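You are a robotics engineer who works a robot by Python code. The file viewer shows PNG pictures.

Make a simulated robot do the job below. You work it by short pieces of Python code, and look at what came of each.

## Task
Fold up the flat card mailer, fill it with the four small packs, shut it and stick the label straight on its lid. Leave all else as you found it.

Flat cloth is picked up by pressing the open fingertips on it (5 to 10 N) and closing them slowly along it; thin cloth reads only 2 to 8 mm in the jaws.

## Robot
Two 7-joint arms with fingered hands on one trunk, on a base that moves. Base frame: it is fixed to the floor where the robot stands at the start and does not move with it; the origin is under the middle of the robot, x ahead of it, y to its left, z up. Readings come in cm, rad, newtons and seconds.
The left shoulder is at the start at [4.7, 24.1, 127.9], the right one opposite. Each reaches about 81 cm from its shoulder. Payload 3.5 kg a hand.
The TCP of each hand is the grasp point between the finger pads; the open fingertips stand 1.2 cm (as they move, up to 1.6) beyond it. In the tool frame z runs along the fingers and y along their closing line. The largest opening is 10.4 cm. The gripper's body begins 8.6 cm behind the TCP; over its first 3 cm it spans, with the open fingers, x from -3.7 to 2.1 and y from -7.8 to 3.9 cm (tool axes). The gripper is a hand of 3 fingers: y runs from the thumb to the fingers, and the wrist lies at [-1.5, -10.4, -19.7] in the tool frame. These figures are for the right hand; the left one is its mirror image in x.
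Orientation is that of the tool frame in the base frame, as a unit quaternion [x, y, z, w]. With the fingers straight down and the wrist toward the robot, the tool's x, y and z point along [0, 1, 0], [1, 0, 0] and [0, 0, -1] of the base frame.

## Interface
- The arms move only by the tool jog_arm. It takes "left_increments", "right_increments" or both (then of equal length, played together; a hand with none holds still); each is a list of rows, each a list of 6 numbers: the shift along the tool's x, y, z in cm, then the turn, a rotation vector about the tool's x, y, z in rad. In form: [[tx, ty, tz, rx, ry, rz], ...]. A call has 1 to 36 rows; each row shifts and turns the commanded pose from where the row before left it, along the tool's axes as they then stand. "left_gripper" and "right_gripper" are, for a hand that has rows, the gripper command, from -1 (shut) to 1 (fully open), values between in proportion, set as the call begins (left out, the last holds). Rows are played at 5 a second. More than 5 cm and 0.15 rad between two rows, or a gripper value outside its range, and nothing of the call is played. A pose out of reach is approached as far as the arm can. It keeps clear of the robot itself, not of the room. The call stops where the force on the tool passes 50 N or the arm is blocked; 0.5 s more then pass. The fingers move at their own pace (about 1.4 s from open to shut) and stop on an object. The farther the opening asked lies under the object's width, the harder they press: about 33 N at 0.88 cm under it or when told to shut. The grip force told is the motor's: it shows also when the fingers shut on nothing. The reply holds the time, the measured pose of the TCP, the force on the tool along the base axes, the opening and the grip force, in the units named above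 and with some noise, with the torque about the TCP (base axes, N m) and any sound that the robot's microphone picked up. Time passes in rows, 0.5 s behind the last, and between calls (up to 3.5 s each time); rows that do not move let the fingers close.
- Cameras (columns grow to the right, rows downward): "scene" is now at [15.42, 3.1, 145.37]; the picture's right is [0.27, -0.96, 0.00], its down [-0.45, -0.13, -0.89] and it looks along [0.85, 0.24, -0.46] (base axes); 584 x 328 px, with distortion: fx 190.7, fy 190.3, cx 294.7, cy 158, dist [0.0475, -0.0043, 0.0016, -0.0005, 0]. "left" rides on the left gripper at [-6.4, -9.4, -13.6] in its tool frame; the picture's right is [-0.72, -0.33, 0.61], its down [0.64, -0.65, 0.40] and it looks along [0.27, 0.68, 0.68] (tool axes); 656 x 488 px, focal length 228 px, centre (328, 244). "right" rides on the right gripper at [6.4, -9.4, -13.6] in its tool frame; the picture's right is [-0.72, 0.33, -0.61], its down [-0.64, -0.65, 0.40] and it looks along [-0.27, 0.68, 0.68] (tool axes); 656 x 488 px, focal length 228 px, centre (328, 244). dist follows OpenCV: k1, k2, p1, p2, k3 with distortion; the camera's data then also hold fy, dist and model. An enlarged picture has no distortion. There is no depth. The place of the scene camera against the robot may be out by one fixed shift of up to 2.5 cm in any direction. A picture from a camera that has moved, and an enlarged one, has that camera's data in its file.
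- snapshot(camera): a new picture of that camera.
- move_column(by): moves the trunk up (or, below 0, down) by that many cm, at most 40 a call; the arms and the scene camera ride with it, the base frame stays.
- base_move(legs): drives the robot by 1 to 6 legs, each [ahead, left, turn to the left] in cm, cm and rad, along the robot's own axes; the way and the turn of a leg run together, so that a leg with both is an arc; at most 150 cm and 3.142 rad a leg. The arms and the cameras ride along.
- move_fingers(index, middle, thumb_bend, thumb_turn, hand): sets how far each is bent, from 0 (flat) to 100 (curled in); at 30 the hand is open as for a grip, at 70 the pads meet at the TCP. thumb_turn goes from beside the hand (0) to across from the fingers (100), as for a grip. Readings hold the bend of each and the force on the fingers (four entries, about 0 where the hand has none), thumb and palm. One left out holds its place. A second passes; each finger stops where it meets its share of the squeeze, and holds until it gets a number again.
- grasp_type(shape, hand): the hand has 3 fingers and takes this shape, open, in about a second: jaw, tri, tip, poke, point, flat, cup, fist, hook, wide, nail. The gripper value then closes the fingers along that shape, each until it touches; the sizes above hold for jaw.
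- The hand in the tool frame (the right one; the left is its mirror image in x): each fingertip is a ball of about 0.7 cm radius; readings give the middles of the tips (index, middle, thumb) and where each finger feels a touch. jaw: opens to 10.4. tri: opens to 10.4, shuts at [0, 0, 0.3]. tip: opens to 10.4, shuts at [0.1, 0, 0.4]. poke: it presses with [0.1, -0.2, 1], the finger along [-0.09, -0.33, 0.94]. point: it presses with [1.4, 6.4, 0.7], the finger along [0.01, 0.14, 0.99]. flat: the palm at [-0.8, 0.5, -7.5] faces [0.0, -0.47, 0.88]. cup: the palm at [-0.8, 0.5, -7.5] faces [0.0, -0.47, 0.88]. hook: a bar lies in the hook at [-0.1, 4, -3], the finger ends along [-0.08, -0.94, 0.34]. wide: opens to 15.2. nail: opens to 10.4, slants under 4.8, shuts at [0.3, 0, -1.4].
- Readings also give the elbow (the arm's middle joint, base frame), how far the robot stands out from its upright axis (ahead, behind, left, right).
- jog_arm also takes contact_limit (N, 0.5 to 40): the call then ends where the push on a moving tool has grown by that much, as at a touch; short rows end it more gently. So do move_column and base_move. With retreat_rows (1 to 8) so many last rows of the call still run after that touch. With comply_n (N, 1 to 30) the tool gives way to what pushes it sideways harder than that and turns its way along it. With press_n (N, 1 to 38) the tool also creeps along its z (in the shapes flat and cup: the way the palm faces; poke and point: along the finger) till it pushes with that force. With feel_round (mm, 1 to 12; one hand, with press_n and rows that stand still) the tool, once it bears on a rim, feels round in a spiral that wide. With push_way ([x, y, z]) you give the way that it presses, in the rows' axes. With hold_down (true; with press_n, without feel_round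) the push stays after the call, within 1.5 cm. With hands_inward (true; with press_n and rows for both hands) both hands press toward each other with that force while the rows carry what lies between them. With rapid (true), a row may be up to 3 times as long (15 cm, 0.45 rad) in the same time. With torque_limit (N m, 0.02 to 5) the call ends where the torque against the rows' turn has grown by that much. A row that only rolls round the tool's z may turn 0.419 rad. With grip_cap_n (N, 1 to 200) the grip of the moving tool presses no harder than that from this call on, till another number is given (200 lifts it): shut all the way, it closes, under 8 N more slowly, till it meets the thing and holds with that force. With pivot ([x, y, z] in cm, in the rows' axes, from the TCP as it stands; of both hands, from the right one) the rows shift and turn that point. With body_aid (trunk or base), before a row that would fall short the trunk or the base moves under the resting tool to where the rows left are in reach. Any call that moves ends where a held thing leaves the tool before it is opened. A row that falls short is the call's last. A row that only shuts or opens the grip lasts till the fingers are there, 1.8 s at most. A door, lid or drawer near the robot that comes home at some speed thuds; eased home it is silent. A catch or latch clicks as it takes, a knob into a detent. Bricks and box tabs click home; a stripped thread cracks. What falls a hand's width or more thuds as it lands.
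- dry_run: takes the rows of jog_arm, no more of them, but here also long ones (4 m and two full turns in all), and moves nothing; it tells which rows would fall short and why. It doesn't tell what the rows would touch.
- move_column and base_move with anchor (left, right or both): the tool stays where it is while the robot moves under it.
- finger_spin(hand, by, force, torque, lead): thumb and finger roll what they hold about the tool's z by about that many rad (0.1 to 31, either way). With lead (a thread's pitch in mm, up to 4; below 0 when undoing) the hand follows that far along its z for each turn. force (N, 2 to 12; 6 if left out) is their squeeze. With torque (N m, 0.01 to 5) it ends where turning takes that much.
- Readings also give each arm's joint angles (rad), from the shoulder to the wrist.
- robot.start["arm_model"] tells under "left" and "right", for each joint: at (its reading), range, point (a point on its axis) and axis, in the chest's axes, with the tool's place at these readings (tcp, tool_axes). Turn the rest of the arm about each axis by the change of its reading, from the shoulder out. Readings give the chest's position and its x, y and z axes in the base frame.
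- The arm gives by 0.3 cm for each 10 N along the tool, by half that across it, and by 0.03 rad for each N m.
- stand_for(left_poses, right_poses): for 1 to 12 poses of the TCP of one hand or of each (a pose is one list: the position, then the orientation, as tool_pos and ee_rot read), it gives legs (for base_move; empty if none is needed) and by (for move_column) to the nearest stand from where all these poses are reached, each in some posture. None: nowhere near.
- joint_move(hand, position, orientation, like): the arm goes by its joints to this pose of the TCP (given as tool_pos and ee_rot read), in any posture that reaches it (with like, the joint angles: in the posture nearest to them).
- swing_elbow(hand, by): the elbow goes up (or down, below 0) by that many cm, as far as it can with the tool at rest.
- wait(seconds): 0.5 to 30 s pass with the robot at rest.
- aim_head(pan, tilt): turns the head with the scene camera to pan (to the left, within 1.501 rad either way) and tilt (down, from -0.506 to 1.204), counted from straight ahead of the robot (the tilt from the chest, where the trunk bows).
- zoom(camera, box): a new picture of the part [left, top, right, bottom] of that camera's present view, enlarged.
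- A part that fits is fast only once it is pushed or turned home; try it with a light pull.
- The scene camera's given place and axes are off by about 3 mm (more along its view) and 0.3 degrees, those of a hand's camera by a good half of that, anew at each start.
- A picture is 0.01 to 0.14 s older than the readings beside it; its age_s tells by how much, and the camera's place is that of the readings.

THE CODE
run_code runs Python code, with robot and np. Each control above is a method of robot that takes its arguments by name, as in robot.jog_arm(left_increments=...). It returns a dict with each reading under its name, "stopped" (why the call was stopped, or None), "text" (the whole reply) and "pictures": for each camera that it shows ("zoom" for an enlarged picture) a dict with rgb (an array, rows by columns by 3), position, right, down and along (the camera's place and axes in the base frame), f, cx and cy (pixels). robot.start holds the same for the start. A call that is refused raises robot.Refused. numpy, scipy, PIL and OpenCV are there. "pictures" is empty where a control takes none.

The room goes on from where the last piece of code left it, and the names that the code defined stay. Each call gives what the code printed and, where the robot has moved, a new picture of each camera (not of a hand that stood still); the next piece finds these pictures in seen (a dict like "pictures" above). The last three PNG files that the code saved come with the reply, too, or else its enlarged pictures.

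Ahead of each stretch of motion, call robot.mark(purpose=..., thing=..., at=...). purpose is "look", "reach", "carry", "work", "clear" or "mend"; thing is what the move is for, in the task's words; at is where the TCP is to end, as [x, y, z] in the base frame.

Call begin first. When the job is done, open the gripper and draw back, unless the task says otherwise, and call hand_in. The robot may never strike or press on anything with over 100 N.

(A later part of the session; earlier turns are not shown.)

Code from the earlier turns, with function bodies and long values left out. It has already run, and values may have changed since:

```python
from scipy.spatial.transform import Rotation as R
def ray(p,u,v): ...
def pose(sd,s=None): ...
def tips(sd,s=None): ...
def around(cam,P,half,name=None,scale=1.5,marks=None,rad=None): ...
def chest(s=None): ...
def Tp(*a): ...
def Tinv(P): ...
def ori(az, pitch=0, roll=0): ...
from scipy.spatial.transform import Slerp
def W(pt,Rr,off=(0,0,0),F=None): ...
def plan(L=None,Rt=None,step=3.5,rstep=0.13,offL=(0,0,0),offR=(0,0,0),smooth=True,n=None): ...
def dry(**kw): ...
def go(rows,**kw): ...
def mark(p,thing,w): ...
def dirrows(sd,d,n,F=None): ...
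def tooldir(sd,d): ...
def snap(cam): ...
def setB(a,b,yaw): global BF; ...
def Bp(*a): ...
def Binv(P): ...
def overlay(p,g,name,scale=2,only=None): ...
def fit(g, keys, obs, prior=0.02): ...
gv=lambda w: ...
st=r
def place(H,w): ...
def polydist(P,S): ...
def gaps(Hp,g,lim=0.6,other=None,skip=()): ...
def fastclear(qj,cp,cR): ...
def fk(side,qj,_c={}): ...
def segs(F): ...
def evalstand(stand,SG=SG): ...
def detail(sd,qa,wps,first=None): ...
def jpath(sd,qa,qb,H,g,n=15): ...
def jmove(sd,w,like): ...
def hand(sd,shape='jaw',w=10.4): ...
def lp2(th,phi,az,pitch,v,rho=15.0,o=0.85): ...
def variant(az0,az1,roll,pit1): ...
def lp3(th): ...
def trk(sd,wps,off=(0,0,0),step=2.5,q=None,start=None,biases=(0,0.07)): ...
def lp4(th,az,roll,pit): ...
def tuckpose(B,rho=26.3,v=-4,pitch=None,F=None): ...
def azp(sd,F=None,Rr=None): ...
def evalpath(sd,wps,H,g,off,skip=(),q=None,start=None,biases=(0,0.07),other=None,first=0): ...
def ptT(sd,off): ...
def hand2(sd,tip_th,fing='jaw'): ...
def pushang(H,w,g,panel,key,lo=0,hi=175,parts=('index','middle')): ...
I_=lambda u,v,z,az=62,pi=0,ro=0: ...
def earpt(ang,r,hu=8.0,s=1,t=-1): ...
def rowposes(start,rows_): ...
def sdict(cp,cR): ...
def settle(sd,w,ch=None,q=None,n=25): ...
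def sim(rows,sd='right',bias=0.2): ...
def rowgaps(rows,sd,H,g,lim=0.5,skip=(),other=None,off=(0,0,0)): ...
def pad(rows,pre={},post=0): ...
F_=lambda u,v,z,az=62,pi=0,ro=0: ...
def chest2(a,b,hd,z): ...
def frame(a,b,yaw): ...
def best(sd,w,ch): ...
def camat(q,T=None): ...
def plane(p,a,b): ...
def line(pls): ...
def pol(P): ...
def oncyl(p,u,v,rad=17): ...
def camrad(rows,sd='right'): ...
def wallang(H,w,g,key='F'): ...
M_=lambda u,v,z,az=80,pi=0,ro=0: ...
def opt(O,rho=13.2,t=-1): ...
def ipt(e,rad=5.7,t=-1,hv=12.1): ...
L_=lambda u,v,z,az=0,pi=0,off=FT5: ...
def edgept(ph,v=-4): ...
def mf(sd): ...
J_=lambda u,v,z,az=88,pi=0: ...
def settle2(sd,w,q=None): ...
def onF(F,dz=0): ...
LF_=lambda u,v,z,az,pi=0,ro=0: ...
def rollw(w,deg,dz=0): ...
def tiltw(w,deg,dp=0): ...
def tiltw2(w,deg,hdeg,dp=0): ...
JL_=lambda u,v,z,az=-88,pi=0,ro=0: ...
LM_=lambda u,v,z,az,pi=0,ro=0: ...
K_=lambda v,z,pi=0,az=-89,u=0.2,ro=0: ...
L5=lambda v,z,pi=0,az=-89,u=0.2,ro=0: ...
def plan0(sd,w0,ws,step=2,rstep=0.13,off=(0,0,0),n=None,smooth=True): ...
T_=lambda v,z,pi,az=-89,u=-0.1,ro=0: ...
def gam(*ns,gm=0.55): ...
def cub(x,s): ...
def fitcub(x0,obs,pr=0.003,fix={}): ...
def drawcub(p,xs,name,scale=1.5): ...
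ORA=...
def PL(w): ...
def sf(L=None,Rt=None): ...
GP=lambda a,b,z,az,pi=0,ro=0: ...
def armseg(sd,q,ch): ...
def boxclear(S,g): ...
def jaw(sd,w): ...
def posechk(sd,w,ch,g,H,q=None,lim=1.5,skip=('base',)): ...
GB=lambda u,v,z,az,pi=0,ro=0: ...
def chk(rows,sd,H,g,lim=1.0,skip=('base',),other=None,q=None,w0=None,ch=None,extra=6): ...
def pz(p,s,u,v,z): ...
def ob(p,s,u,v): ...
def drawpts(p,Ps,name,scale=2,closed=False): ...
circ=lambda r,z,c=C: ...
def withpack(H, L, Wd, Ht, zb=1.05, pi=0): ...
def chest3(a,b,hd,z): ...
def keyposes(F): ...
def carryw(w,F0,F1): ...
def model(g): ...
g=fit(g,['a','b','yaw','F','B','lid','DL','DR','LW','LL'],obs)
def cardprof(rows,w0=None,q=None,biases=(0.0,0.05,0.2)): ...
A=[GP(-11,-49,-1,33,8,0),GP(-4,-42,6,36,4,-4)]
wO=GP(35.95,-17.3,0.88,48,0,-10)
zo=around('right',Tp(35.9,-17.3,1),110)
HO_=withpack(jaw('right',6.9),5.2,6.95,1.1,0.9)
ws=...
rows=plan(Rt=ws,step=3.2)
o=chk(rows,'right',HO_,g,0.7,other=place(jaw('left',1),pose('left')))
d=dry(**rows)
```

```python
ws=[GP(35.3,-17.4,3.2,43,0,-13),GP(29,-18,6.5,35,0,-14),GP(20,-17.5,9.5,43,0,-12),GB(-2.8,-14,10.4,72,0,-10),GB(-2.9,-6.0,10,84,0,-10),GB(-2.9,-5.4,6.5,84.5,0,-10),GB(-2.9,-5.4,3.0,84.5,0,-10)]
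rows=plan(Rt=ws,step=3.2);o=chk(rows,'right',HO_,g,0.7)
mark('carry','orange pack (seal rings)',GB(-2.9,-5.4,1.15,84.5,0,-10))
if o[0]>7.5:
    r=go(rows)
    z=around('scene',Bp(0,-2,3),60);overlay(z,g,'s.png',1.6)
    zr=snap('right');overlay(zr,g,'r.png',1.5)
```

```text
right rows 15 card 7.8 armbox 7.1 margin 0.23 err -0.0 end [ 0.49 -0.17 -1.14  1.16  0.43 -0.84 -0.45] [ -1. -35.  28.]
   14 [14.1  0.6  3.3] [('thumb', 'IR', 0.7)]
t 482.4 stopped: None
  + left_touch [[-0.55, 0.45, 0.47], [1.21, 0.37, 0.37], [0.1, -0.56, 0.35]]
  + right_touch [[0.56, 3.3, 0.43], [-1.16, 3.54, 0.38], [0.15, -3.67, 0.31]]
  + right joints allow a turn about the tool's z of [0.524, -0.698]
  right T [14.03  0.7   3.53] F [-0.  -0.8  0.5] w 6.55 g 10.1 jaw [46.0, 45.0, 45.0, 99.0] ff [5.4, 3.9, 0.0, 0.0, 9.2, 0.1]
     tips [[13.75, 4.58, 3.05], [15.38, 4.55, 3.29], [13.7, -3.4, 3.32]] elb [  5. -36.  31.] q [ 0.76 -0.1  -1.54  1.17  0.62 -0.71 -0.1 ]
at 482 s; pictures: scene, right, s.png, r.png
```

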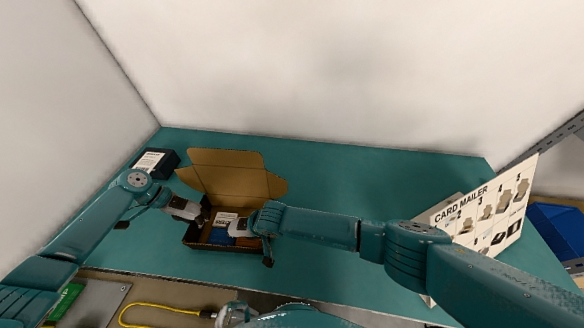

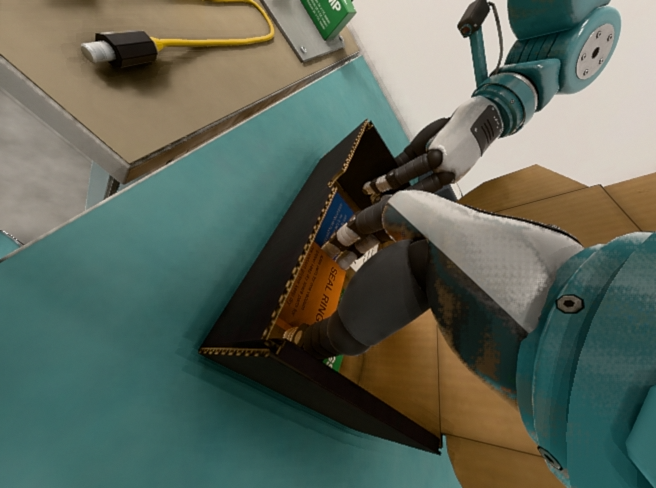

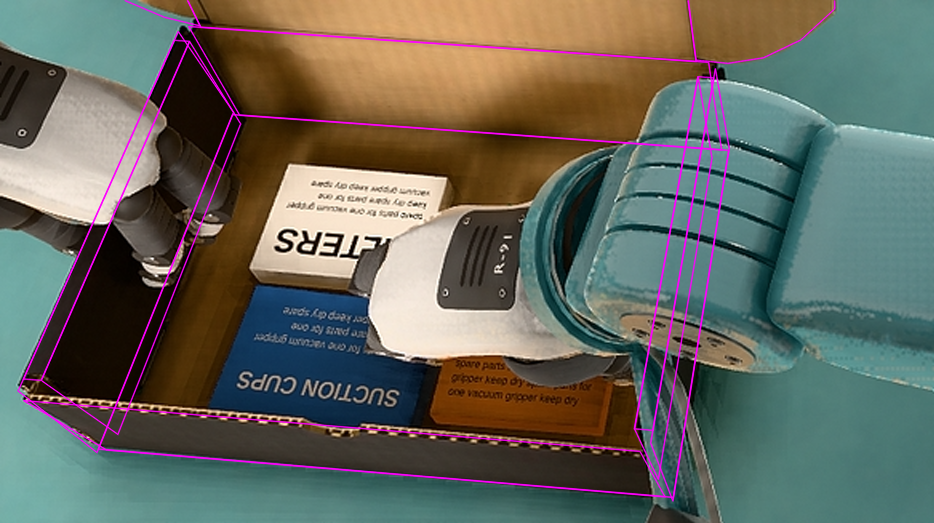

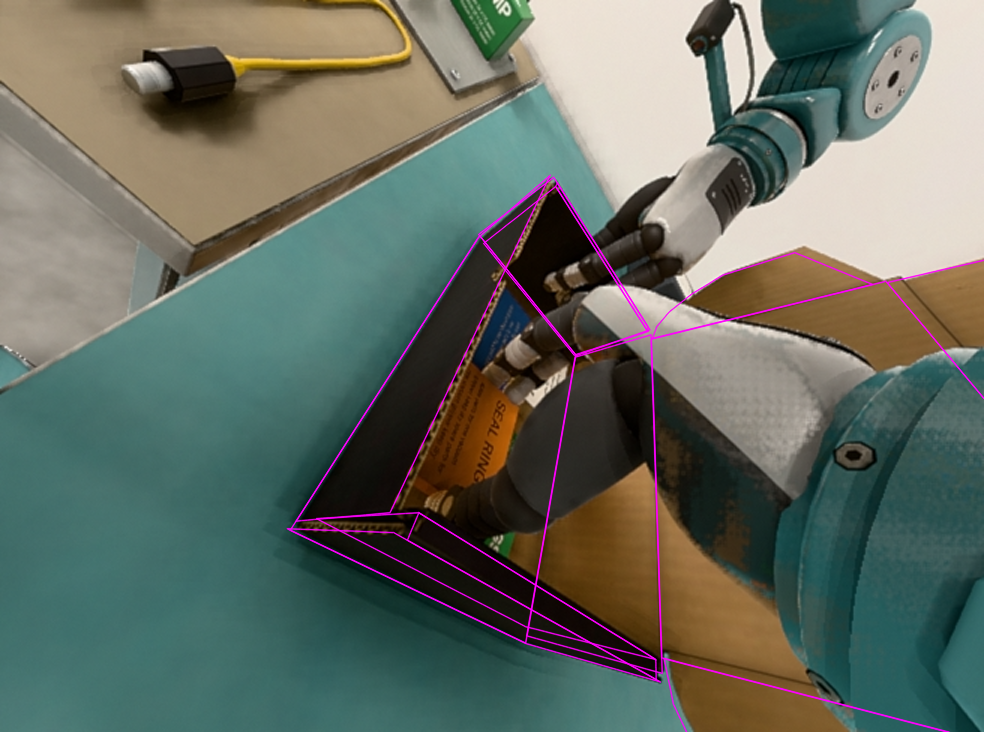

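```python
r=go({'right_increments':dirrows('right',[0,0,-2.3],5,BF)},contact_limit=2.5);print(Binv(tips('right')).round(2))
mark('clear','orange pack (seal rings)',Bp(-3,-6,10))
r=go({'right_increments':[[0]*6]*2},right_gripper=gv(7.6),grip_cap_n=200)
g.update(LL=14.8,LW=11.25)
wf=5.0;FTw=lambda sd,w:np.array([-0.25 if sd=='right' else 0.25,w/2+0.7,0.38])
def flappose(t,D,az,pi,ro,d=4.7,s=6.2,du=0,dv=0,w=wf,g_=None):
    g_=g_ or g;m=model(g_);Lp=Binv(np.array([Tp(x) for x in m['lid']]));h0=Lp[0 if t<0 else 3];h1=Lp[1 if t<0 else 2]
    H=h0+(h1-h0)/np.linalg.norm(h1-h0)*s;a=np.radians(D)
    P=H+d*np.array([-np.sin(a),t*np.cos(a),0])+0.85*np.array([np.cos(a),t*np.sin(a),0])+[du,t*dv,0]
    return W(P,ori(t*az,pi,-t*ro),FTw('right' if t<0 else 'left',w),BF)
FL_=[(13,0,0,55,1.3,3.5),(13,0,0,55,1.2,0),(25,0,0,55,0,0),(55,4,4,55,0,0),(90,10,10,55,0,0),(125,18,18,55,0,0),(155,23,25,55,0.3,0),(173,25,30,55,0.8,0)]
HR5=jaw('right',wf)
for D,az,pi,ro,du,dv in FL_:
    w=flappose(-1,D,az,pi,ro,du=du,dv=dv)
    print(D,Binv(w[0]+w[1].apply(FTw('right',wf))).round(1),[pushang(HR5,w,g,'DR','DR',hi=179,parts=(k,)) for k in ('index','middle','thumb','palm')],gaps(place(HR5,w),g,1.0,place(jaw('left',1),pose('left')),skip=('DR',)),settle2('right',w)[0],Tinv(w[0]+w[1].apply([-1.5,-10.4,-19.7])).round(0))
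```

```text
t 483.7 stopped: stopped in row 4 (right hand): the force on the tool changed by as much as was asked; the commanded pose now lies on the row's line, as far along as the tool got
  + left_touch [[-0.55, 0.46, 0.5], [1.2, 0.41, 0.42], [0.08, -0.55, 0.28]]
  + right_touch [[0.63, 3.3, 0.53], [-0.99, 3.47, 0.42], [0.09, -3.61, 0.37]]
  + right joints allow a turn about the tool's z of [0.524, -0.698]
  + stopped in row 4 (right hand) the force on the tool changed by as much as was asked; the commanded pose now lies on the row's line, as far along as the tool got
  right T [14.03  0.44  2.71] F [ 1.   0.9 -1.2] w 6.07 g 10.7 jaw [49.0, 46.0, 46.0, 99.0] ff [4.6, 4.8, 0.1, 0.0, 9.4, 0.0]
     tips [[13.72, 3.82, 2.22], [15.39, 4.27, 2.46], [13.83, -3.46, 2.46]] elb [  5. -36.  31.] q [ 0.74 -0.11 -1.54  1.13  0.62 -0.68 -0.12]
[[-3.24 -2.17  2.22]
 [-1.56 -1.77  2.46]
 [-3.36 -9.44  2.46]]
t 485.2 stopped: None
  + left_mean force [-0.35, -0.19, 0.19]
  + left_touch [[-0.81, 0.42, 0.41], [1.34, 0.42, 0.42], [-0.12, -0.52, 0.28]]
  + right_mean force [0.31, 0.19, -0.26]
  + right_touch [[0.89, 4.96, 0.8], None, [0.0, -5.78, -1.9]]
  + right joints allow a turn about the tool's z of [0.524, -0.698]
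  right T [13.95  0.69  2.79] F [-1.2  2.3 -1.7] w 7.56 g 0.1 jaw [41.0, 41.0, 41.0, 99.0] ff [0.4, 0.1, 0.0, 0.0, 2.2, 0.0]
     tips [[13.71, 5.14, 2.31], [15.38, 5.11, 2.57], [13.77, -3.93, 2.5]] elb [  5. -36.  31.] q [ 0.74 -0.11 -1.54  1.13  0.62 -0.68 -0.12]
13 [  9.9 -19.5  13.8] [None, None, None, None] [] d42 c10.5 m0.58 e0.0 [ 14. -31.  24.]
13 [  9.8 -16.   13.8] [None, None, None, None] [] d43 c13.6 m0.46 e0.0 [ 14. -27.  24.]
25 [  7.6 -15.9  13.8] [np.float64(28.0), np.float64(22.0), None, None] [] d42 c14.7 m0.47 e0.0 [ 12. -27.  24.]
55 [  5.5 -14.6  13.8] [np.float64(60.0), np.float64(50.0), None, None] [] d41 c20.4 m0.27 e0.0 [  7. -24.  24.]
90 [  4.2 -12.1  13.8] [np.float64(95.0), np.float64(84.0), None, None] [] d43 c27.7 m0.00 e0.7 [  3. -18.  23.]
125 [ 4.5 -9.3 13.8] [np.float64(129.0), np.float64(120.0), None, None] [] d48 c33.3 m0.00 e0.5 [ -0. -10.  21.]
155 [ 6.4 -7.3 13.8] [np.float64(161.0), np.float64(155.0), None, None] [] d54 c30.0 m0.00 e3.7 [ 0. -4. 20.]
173 [ 8.2 -6.7 13.8] [np.float64(180.0), np.float64(180.0), None, None] [('index', 'lid', -0.2), ('middle', 'lid', -0.1)] d57 c26.5 m0.00 e9.5 [ 2. -0. 19.]
at 485 s; pictures: scene, right
```

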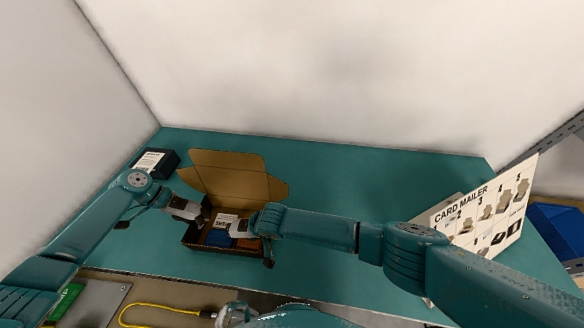

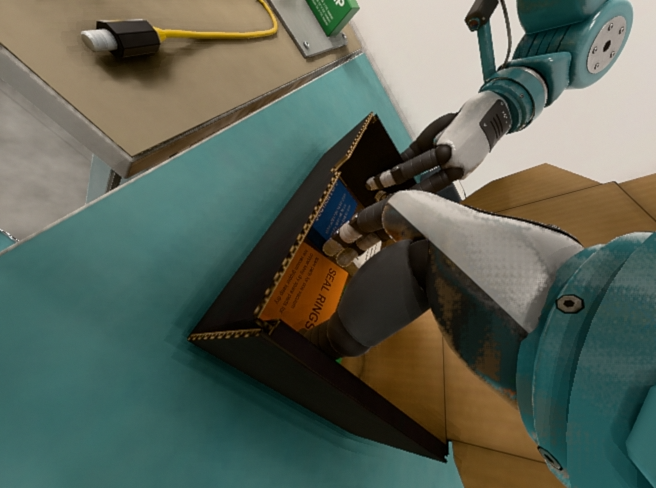

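```python
def flappath(t,Rs,Re,Ds,d=4.7,s=6.2,w=wf,g_=None):
    g_=g_ or g;m=model(g_);Lp=Binv(np.array([Tp(x) for x in m['lid']]));h0=Lp[0 if t<0 else 3];h1=Lp[1 if t<0 else 2]
    H=h0+(h1-h0)/np.linalg.norm(h1-h0)*s;sl=Slerp([0,1],R.concatenate([Rs,Re]));out=[]
    for D,f,du,dv in Ds:
        a=np.radians(D);P=H+d*np.array([-np.sin(a),t*np.cos(a),0])+0.85*np.array([np.cos(a),t*np.sin(a),0])+[du,t*dv,0]
        out.append(W(P,sl([f])[0],FTw('right' if t<0 else 'left',w),BF))
    return out
Ds=[(13,0,1.3,3.5),(13,0,1.2,0),(25,0,0,0),(55,0.15,0,0),(90,0.4,0,0),(125,0.7,0,0),(152,0.92,0.3,0),(170,1,0.6,0)]
for Re in (ori(45,40,15),ori(35,40,25),ori(55,42,5)):
    Rs=ori(8,0,52);print('z end',Re.apply([0,0,1]).round(2))
    for (D,*_),w in zip(Ds,flappath(-1,Rs,Re,Ds)):
        print('  ',D,Binv(w[0]+w[1].apply(FTw('right',wf))).round(1),[pushang(HR5,w,g,'DR','DR',hi=179,parts=(k,)) for k in ('index','middle','thumb','palm')],gaps(place(HR5,w),g,1.0,None,skip=('DR',)),settle2('right',w)[0])
```

```text
z end [ 0.31  0.59 -0.74]
   13 [  9.9 -19.5  13.8] [None, None, None, None] [] d43 c7.7 m0.68 e0.0
   13 [  9.8 -16.   13.8] [None, None, None, None] [] d44 c10.3 m0.57 e0.0
   25 [  7.6 -15.9  13.8] [np.float64(29.0), np.float64(21.0), None, None] [] d43 c11.6 m0.58 e0.0
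   55 [  5.5 -14.6  13.8] [np.float64(61.0), np.float64(48.0), None, None] [] d42 c14.0 m0.56 e0.0
   90 [  4.2 -12.1  13.8] [np.float64(96.0), np.float64(82.0), None, None] [] d42 c17.0 m0.50 e0.0
   125 [ 4.5 -9.3 13.8] [np.float64(126.0), np.float64(122.0), None, None] [] d44 c18.8 m0.44 e0.0
   152 [ 6.2 -7.5 13.8] [np.float64(152.0), np.float64(160.0), None, np.float64(91.0)] [] d46 c18.5 m0.41 e0.0
   170 [ 7.8 -6.8 13.8] [np.float64(170.0), np.float64(180.0), None, np.float64(100.0)] [('index', 'lid', 0.9), ('middle', 'lid', -0.3)] d48 c17.6 m0.40 e0.0
z end [ 0.34  0.63 -0.69]
   13 [  9.9 -19.5  13.8] [None, None, None, None] [] d43 c7.7 m0.68 e0.0
   13 [  9.8 -16.   13.8] [None, None, None, None] [] d44 c10.3 m0.57 e0.0
   25 [  7.6 -15.9  13.8] [np.float64(29.0), np.float64(21.0), None, None] [] d43 c11.6 m0.58 e0.0
   55 [  5.5 -14.6  13.8] [np.float64(61.0), np.float64(48.0), None, None] [] d41 c14.6 m0.54 e0.0
   90 [  4.2 -12.1  13.8] [np.float64(96.0), np.float64(82.0), None, None] [] d42 c18.8 m0.43 e0.0
   125 [ 4.5 -9.3 13.8] [np.float64(127.0), np.float64(121.0), None, None] [] d44 c22.1 m0.32 e0.0
   152 [ 6.2 -7.5 13.8] [np.float64(153.0), np.float64(158.0), None, np.float64(89.0)] [] d47 c23.2 m0.25 e0.0
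   170 [ 7.8 -6.8 13.8] [np.float64(172.0), np.float64(180.0), None, np.float64(99.0)] [('index', 'lid', 0.8), ('middle', 'lid', -0.2)] d48 c22.9 m0.22 e0.0
z end [ 0.33  0.59 -0.74]
   13 [  9.9 -19.5  13.8] [None, None, None, None] [] d43 c7.7 m0.68 e0.0
   13 [  9.8 -16.   13.8] [None, None, None, None] [] d44 c10.3 m0.57 e0.0
   25 [  7.6 -15.9  13.8] [np.float64(29.0), np.float64(21.0), None, None] [] d43 c11.6 m0.58 e0.0
   55 [  5.5 -14.6  13.8] [np.float64(62.0), np.float64(48.0), None, None] [] d42 c13.5 m0.58 e0.0
   90 [  4.2 -12.1  13.8] [np.float64(95.0), np.float64(82.0), None, None] [] d42 c15.4 m0.56 e0.0
   125 [ 4.5 -9.3 13.8] [np.float64(125.0), np.float64(124.0), None, None] [] d45 c15.4 m0.55 e0.0
   152 [ 6.2 -7.5 13.8] [np.float64(150.0), np.float64(162.0), None, np.float64(90.0)] [] d47 c13.7 m0.55 e0.0
   170 [ 7.8 -6.8 13.8] [np.float64(169.0), np.float64(180.0), np.float64(111.0), np.float64(98.0)] [('index', 'lid', 1.0), ('middle', 'lid', -0.4)] d49 c12.5 m0.53 e0.0
at 485 s; pictures: none, as the robot has not moved
```

```python
Rs=ori(-2,0,50);Re=ori(35,40,25)
Ds=[(13,0,1.3,2.9),(13,0,1.2,0),(25,0,0,0),(55,0.15,0,0),(90,0.4,0,0),(125,0.7,0,0),(152,0.92,0.3,0),(168,1,0.5,0)]
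fp=flappath(-1,Rs,Re,Ds);F5=FTw('right',wf)
app=[GB(-2.9,-5.0,5.5,84,0,-9),GB(-2.9,-6,10,80,0,-6),GB(-2,-14,12,55,0,10),W([3.2,-19.8,13.5],ori(18,0,36),F5,BF),W([7.8,-20.0,13.8],ori(0,0,48),F5,BF)]+fp[:2]
rowsA=plan(Rt=app,step=3.0,offR=F5);o=chk(rowsA,'right',jaw('right',6),g,0.6);cardprof(rowsA);camrad(rowsA);d=dry(**rowsA)
ps=rowposes(pose('right'),rowsA['right_increments']);k=next(i for i,w in enumerate(ps) if Binv(w[0])[2]>9.8)+1;print(k,len(ps))
d=dry(**plan(Rt=app+fp[2:],step=3.5,offR=F5))
```

```text
right rows 18 card 10.1 armbox 10.6 margin 0.29 err -0.0 end [ 0.09 -0.01 -0.52  1.71  0.28 -0.75  0.8 ] [-10. -41.  24.]
   b 0.0 [12, 11, 10, 9, 9, 9, 9, 8, 9, 9, 9, 9, 9, 9, 10, 10, 10, 12] m0.30 [ 0.2  0.2 -0.7  1.7  0.2 -0.7  1.1]
   b 0.05 [12, 11, 11, 10, 10, 10, 10, 10, 10, 10, 10, 10, 10, 10, 11, 11, 12, 14] m0.30 [ 0.1  0.1 -0.6  1.7  0.3 -0.7  0.9]
   b 0.2 [13, 12, 12, 12, 12, 12, 12, 12, 11, 11, 11, 10, 10, 11, 11, 12, 12, 14] m0.29 [ 0.1  0.  -0.6  1.7  0.3 -0.7  0.9]
cam radius min 24.8, z min 18.8
DRY: every row is in reach
right fingertips at the last pose, as now bent (base frame): [[91.0, 20.1, 94.4], [90.7, 19.1, 93.1], [82.3, 22.7, 94.1]]
3 18
DRY: every row is in reach
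right fingertips at the last pose, as now bent (base frame): [[91.1, 30.2, 94.9], [91.6, 28.7, 94.2], [83.9, 29.9, 89.5]]
at 485 s; pictures: scene
```

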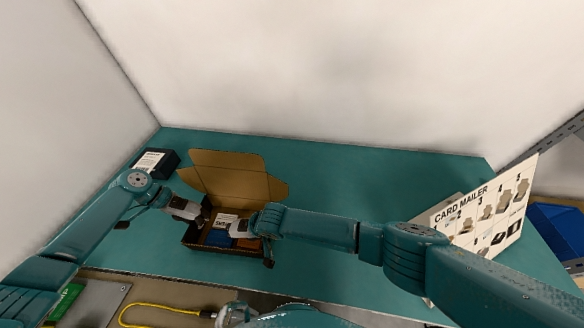

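```python
mark('reach','mailer right dust flap',fp[1])
r=go({'right_increments':rowsA['right_increments'][:k]})
r=go({'right_increments':rowsA['right_increments'][k:]},right_gripper=gv(wf))
print(Binv(tips('right')).round(2),'card',fastclear(np.array(st['right_joint angles']),*chest()))
mark('work','mailer left wall',pose('left'))
r=go({'left_increments':[[0]*6]*4},press_n=20,hold_down=True,push_way=tooldir('left',[0,0,-1]))
z=around('scene',Bp(0,-2,7),85);overlay(z,g,'s.png',1.6)
zr=snap('right');overlay(zr,g,'r.png',1.5)
```

```text
t 486.3 stopped: None
  + left_touch [[-0.77, 0.41, 0.44], [1.23, 0.59, 0.32], [-0.09, -0.55, 0.22]]
  + right joints allow a turn about the tool's z of [0.873, -1.047]
  right T [14.05 -0.47 10.57] F [-1.3 -0.  -0.6] w 7.58 g 0.1 jaw [41.0, 41.0, 41.0, 99.0] ff [0.0, 0.0, 0.0, 0.0, 0.0, 0.1]
     tips [[14.3, 4.08, 10.1], [15.98, 3.76, 10.28], [13.3, -5.02, 10.23]] elb [  8. -39.  33.] q [ 0.84 -0.01 -1.48  1.44  0.64 -0.91  0.12]
t 489.7 stopped: None
  + left_touch [[-0.46, 0.4, 0.39], [1.3, 0.46, 0.45], [-0.03, -0.6, 0.3]]
  + right joints allow a turn about the tool's z of [0.698, -5.061]
  right T [23.97 -9.84 14.22] F [ 0.6 -0.3  0.3] w 4.99 g 0.0 jaw [51.0, 51.0, 52.0, 100.0] ff [0.0, 0.0, 0.0, 0.0, 0.1, 0.0]
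     tips [[27.15, -9.13, 14.41], [27.14, -10.22, 13.15], [20.67, -9.55, 14.05]] elb [ -5. -47.  25.] q [ 0.25  0.2  -0.78  1.71  0.2  -0.68  1.21]
[[  9.77 -15.54  14.41]
 [  9.72 -16.63  13.15]
 [  3.28 -15.75  14.05]] card 12.271193310745025
t 490.6 stopped: None
  + left_mean force [-2.84, 1.77, 14.16]
  + left_still pressing with 20
  + left_touch [[-0.34, 0.35, 0.39], [1.11, 0.46, 0.35], [-0.02, -0.57, 0.31]]
  + right_mean force [0.15, 0.12, 0.11]
  + left joints allow a turn about the tool's z of [1.745, -1.92]
  left T [15.73 17.92  3.88] F [-5.9  1.5 18.9] w 0.29 g 20.2 jaw [69.0, 69.0, 68.0, 100.0] ff [15.2, 8.3, 0.0, 0.1, 24.4, 0.0]
     tips [[15.35, 17.09, 3.56], [16.84, 17.1, 3.45], [15.78, 18.92, 3.64]] elb [-10.  23.  31.] q [ 0.26  0.66 -0.2   1.23  1.34 -1.47 -1.73]
at 491 s; pictures: scene, right, s.png, r.png
```

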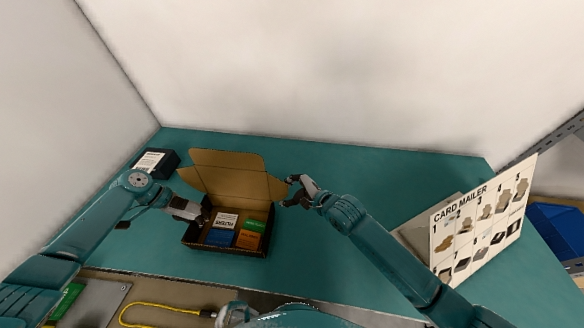

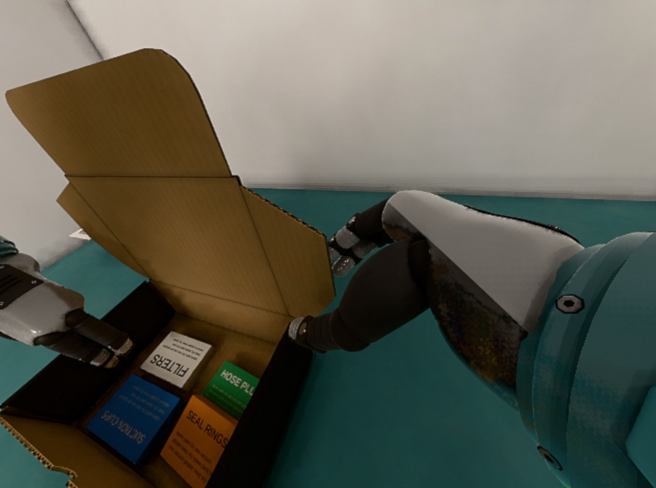

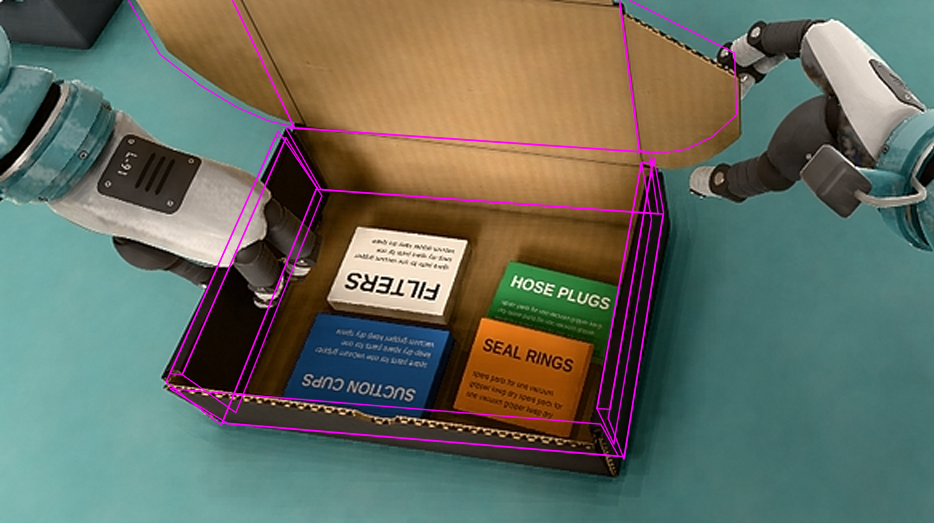

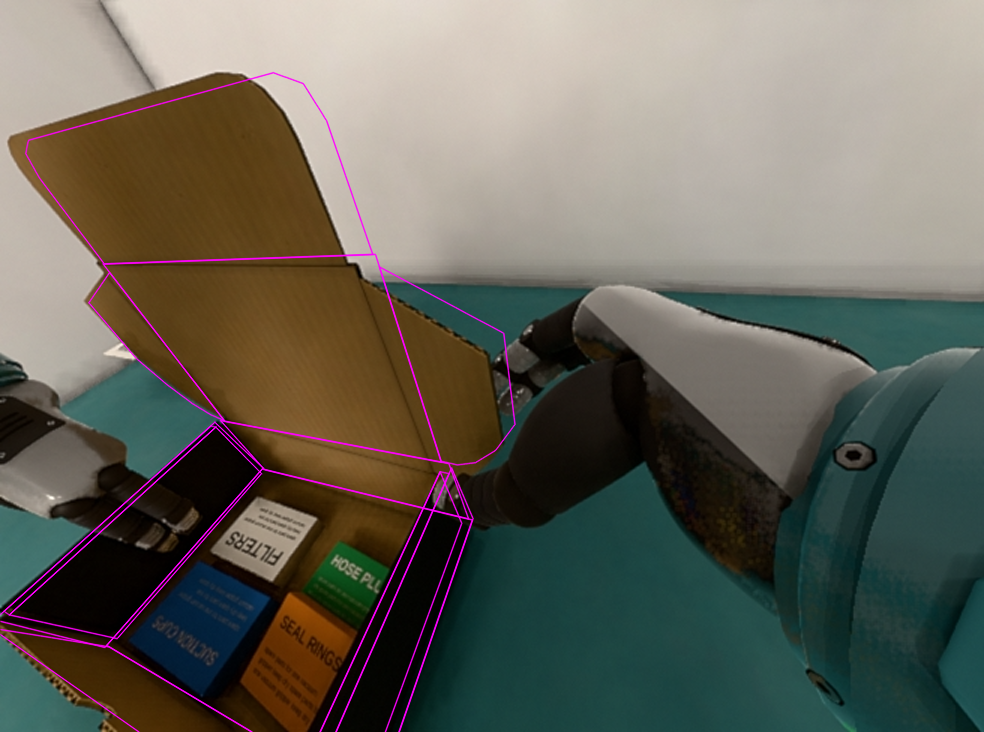

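```python
import inspect
pR=robot.snapshot(camera='right')['pictures']['right'];pL=robot.snapshot(camera='left')['pictures']['left']
zs=around('scene',Bp(2,0,8),90)
overlay(pR,g,'r.png',2);overlay(pL,g,'l.png',2);overlay(zs,g,'s.png',2)
print(Ds)
```

```text
[(13, 0, 1.3, 2.9), (13, 0, 1.2, 0), (25, 0, 0, 0), (55, 0.15, 0, 0), (90, 0.4, 0, 0), (125, 0.7, 0, 0), (152, 0.92, 0.3, 0), (168, 1, 0.5, 0)]
at 491 s; pictures: r.png, l.png, s.png
```

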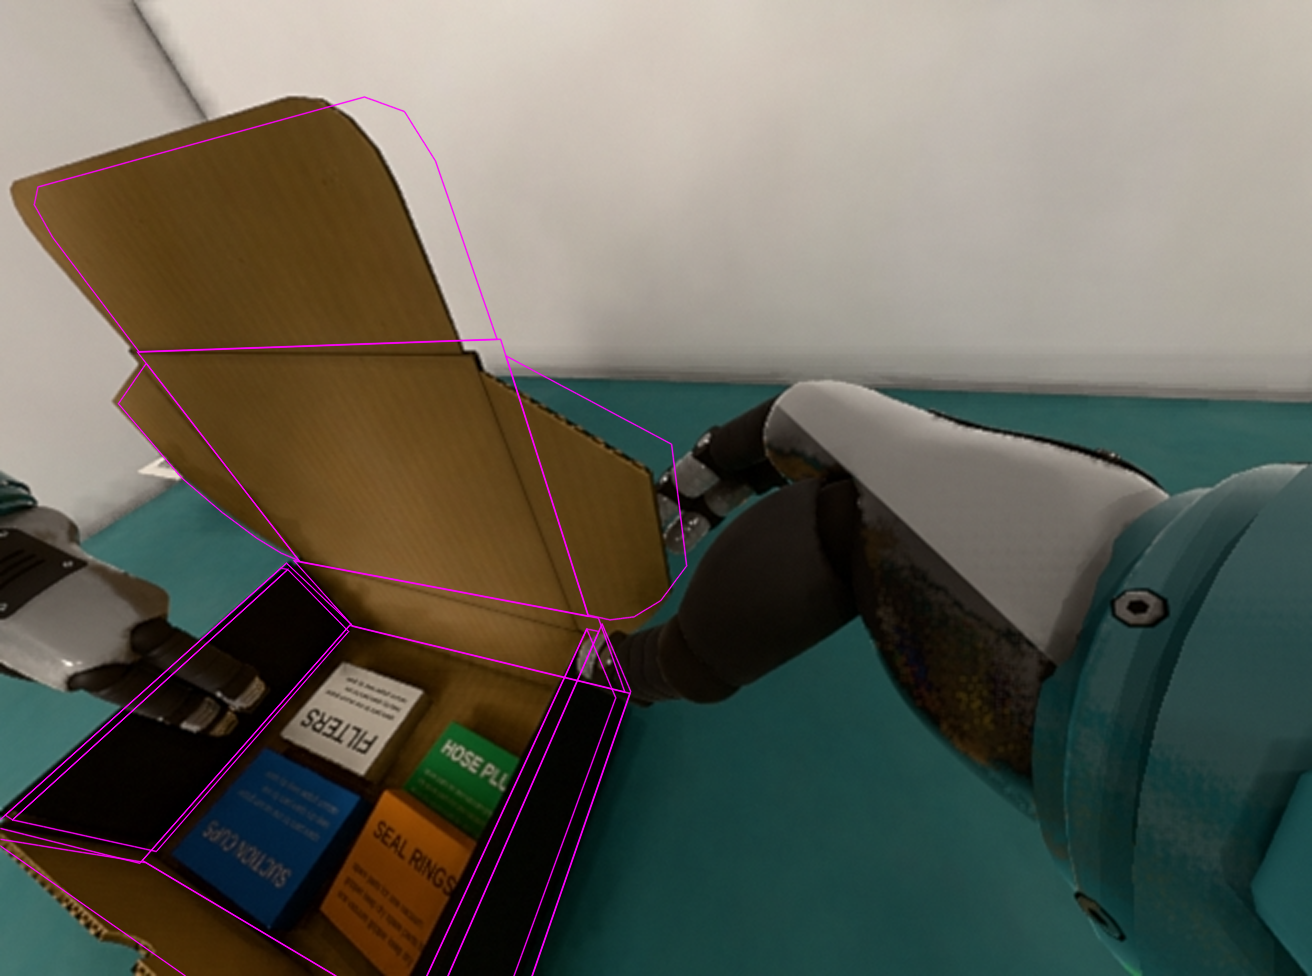

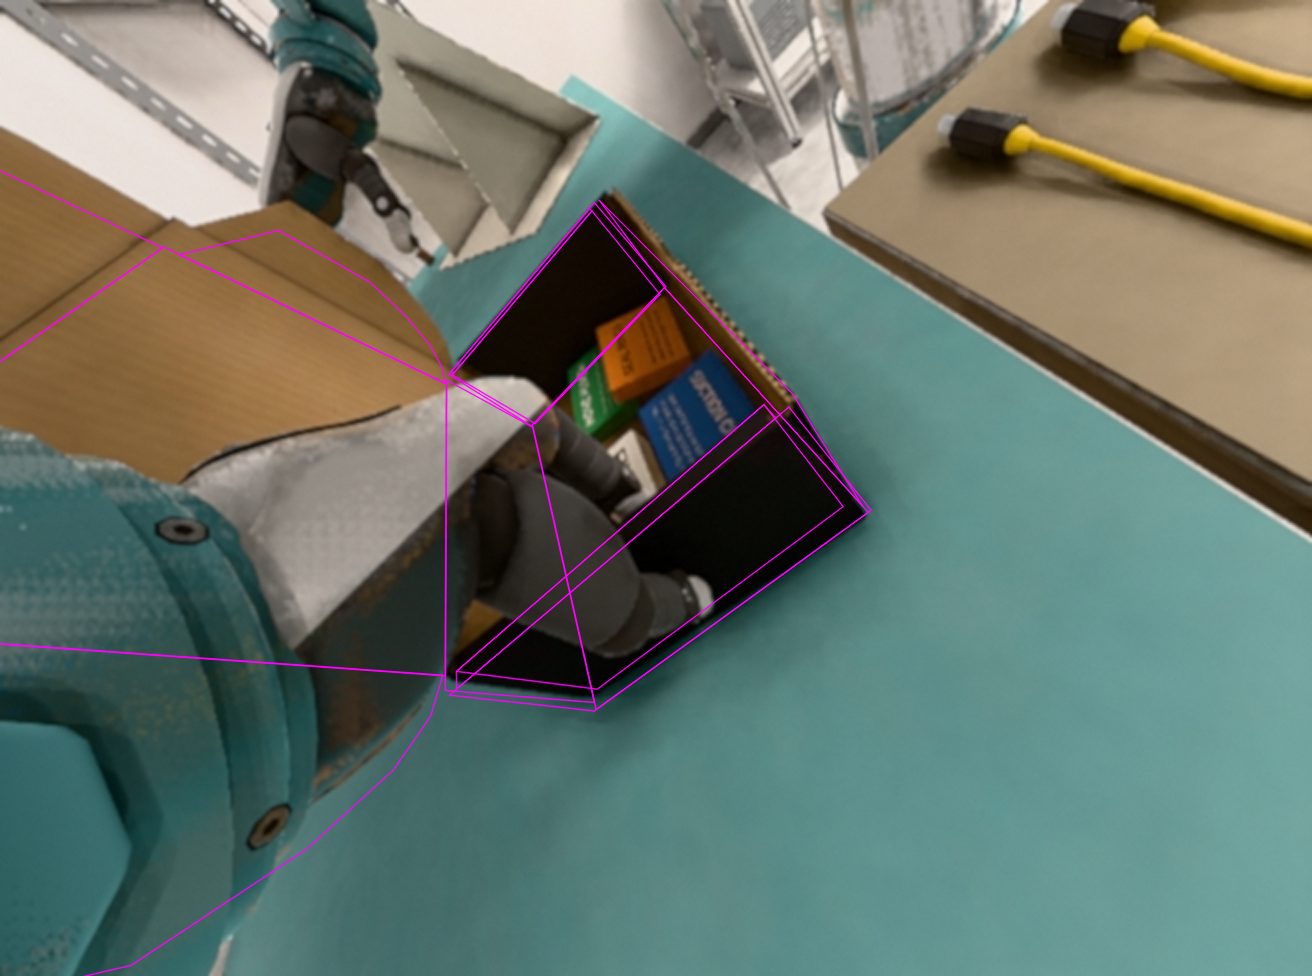

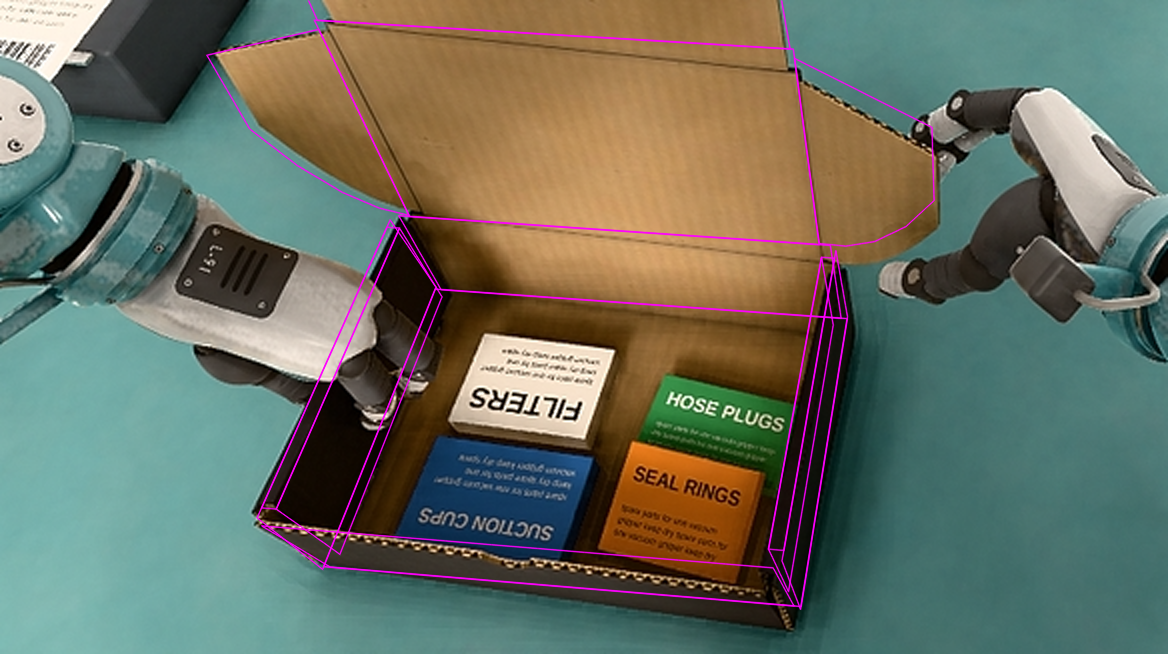

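```python
obs=[(zs,2,'lid',1,796,72),(zs,2,'lid',2,322,22),(zs,2,'lid',3,412,213),(zs,2,'F',2,258,521),(zs,2,'F',1,785,597),(zs,2,'base',0,797,631),(zs,2,'base',3,326,568),(zs,2,'DR',5,935,152),(zs,2,'DL',5,215,55),
(pR,2,'lid',1,478,353),(pR,2,'lid',2,130,351),(pR,2,'lid',3,295,560),(pR,2,'DR',5,655,475),(pR,2,'DL',5,113,402),
(pL,2,'lid',1,174,219),(pL,2,'F',1,612,190),(pL,2,'DR',5,287,202),(pL,2,'base',3,868,511)]
g2=fit(g,['a','b','yaw','lid','DR','DL'],obs)
overlay(pR,g2,'r.png',2);overlay(pL,g2,'l.png',2);overlay(zs,g2,'s.png',2)
```

```text
{'a': 16.4, 'b': 5.9, 'yaw': -0.08, 'lid': -1.62, 'DR': 15.62, 'DL': -2.11} err [0.12 0.31 0.38 0.27 0.91 0.25 0.23 0.29 0.14 0.41 0.2  0.48 0.33 0.24 0.23 0.2  0.33 0.11]
at 491 s; pictures: r.png, l.png, s.png
```

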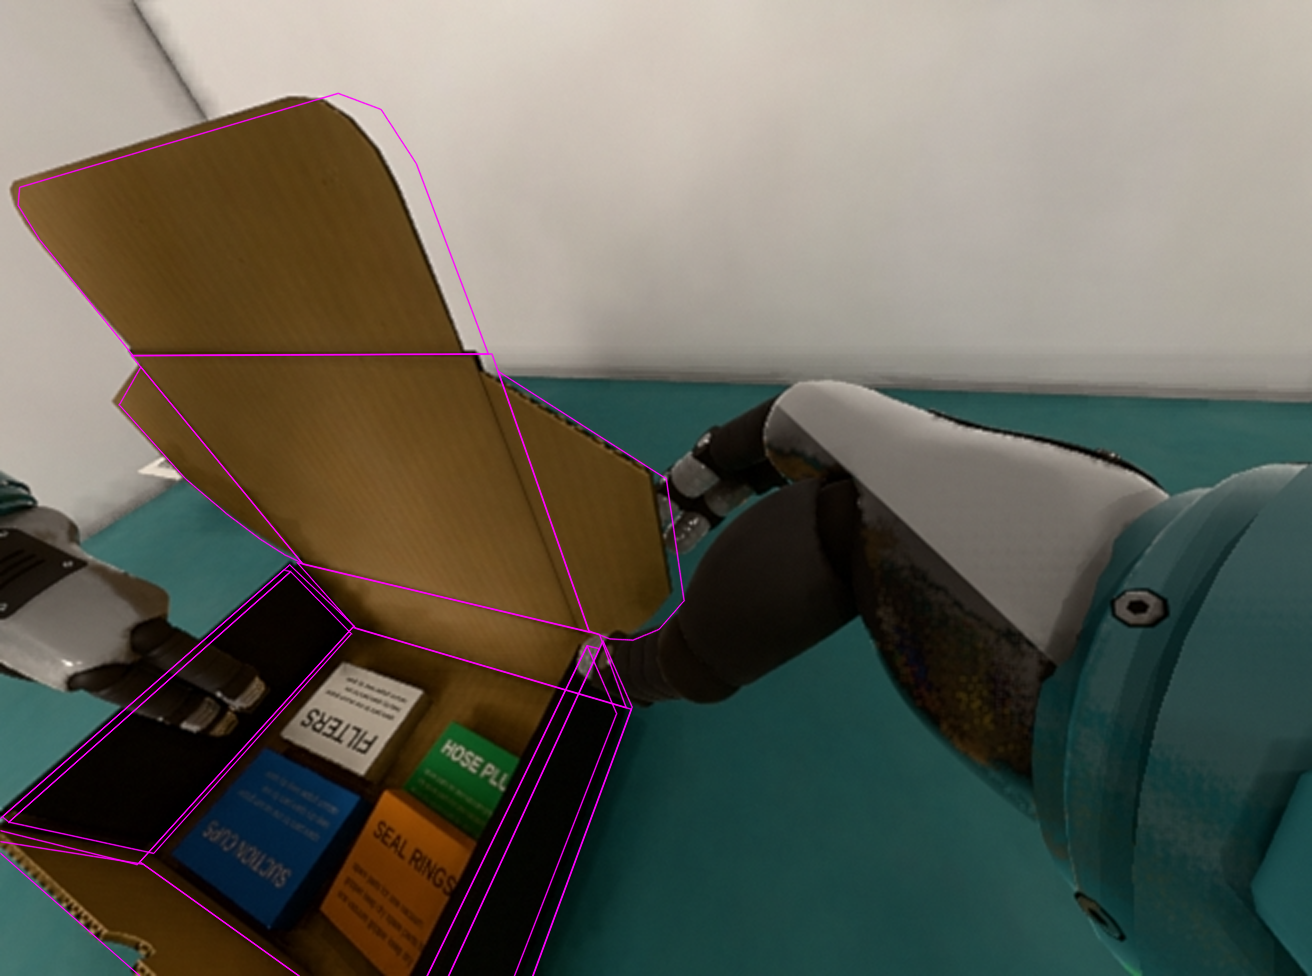

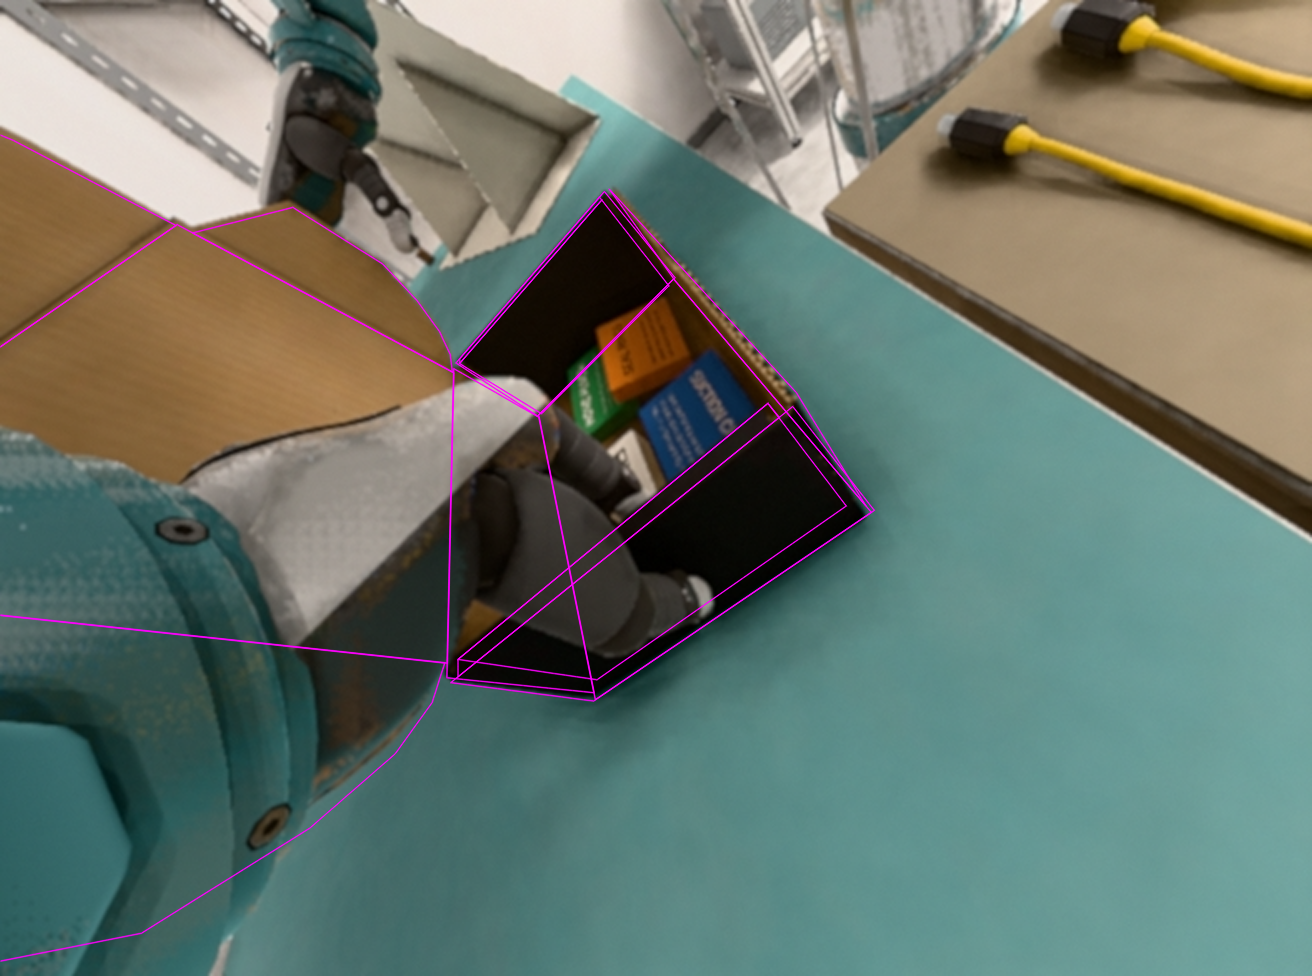

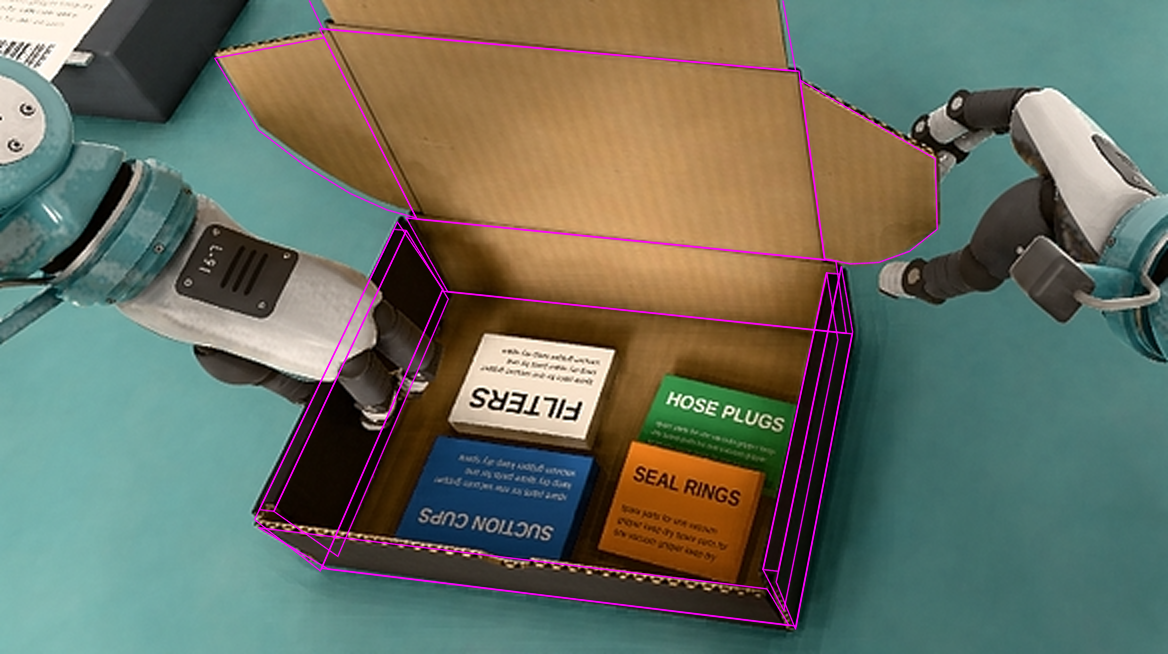

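```python
g=g2;G=g;setB(g['a'],g['b'],g['yaw'])
def tri2(lst):
    A=np.zeros((3,3));b=np.zeros(3);rs=[]
    for p,s,u,v in lst:
        o,d=ray(p,(u+.5)/s-.5,(v+.5)/s-.5);M=np.eye(3)-np.outer(d,d);A+=M;b+=M@o;rs.append((M,o))
    X=np.linalg.solve(A,b);return X,[round(float(np.linalg.norm(M@(X-o))),2) for M,o in rs]
for n,l in dict(rl=[(zs,2,629,442),(pR,2,386,789),(pL,2,612,398)],fl=[(zs,2,599,548),(pR,2,320,907),(pL,2,690,352)],rr=[(zs,2,768,467),(pL,2,596,330)],fr=[(zs,2,738,585),(pL,2,660,298)],grl=[(zs,2,667,376),(pR,2,452,724)],blue_rr=[(zs,2,597,457),(pR,2,362,795)]).items():
    X,e=tri2(l);print(n,Binv(X).round(2),e)
zl=around('left',Bp(-3,-6,2),70,'l.png',1.5)
zr=around('right',Bp(-2,-4,2),110,'r.png',1.5)
```

```text
rl [-0.61 -2.07  2.77] [0.19, 0.15, 0.08]
fl [-5.61 -1.76  1.59] [0.18, 0.27, 0.17]
rr [-1.34 -9.72  2.87] [0.11, 0.11]
fr [-6.36 -9.21  1.31] [0.15, 0.15]
grl [ 3.22 -3.06  2.39] [0.08, 0.08]
blue_rr [-1.35 -0.59  2.38] [0.19, 0.19]
at 491 s; pictures: l.png, r.png
```

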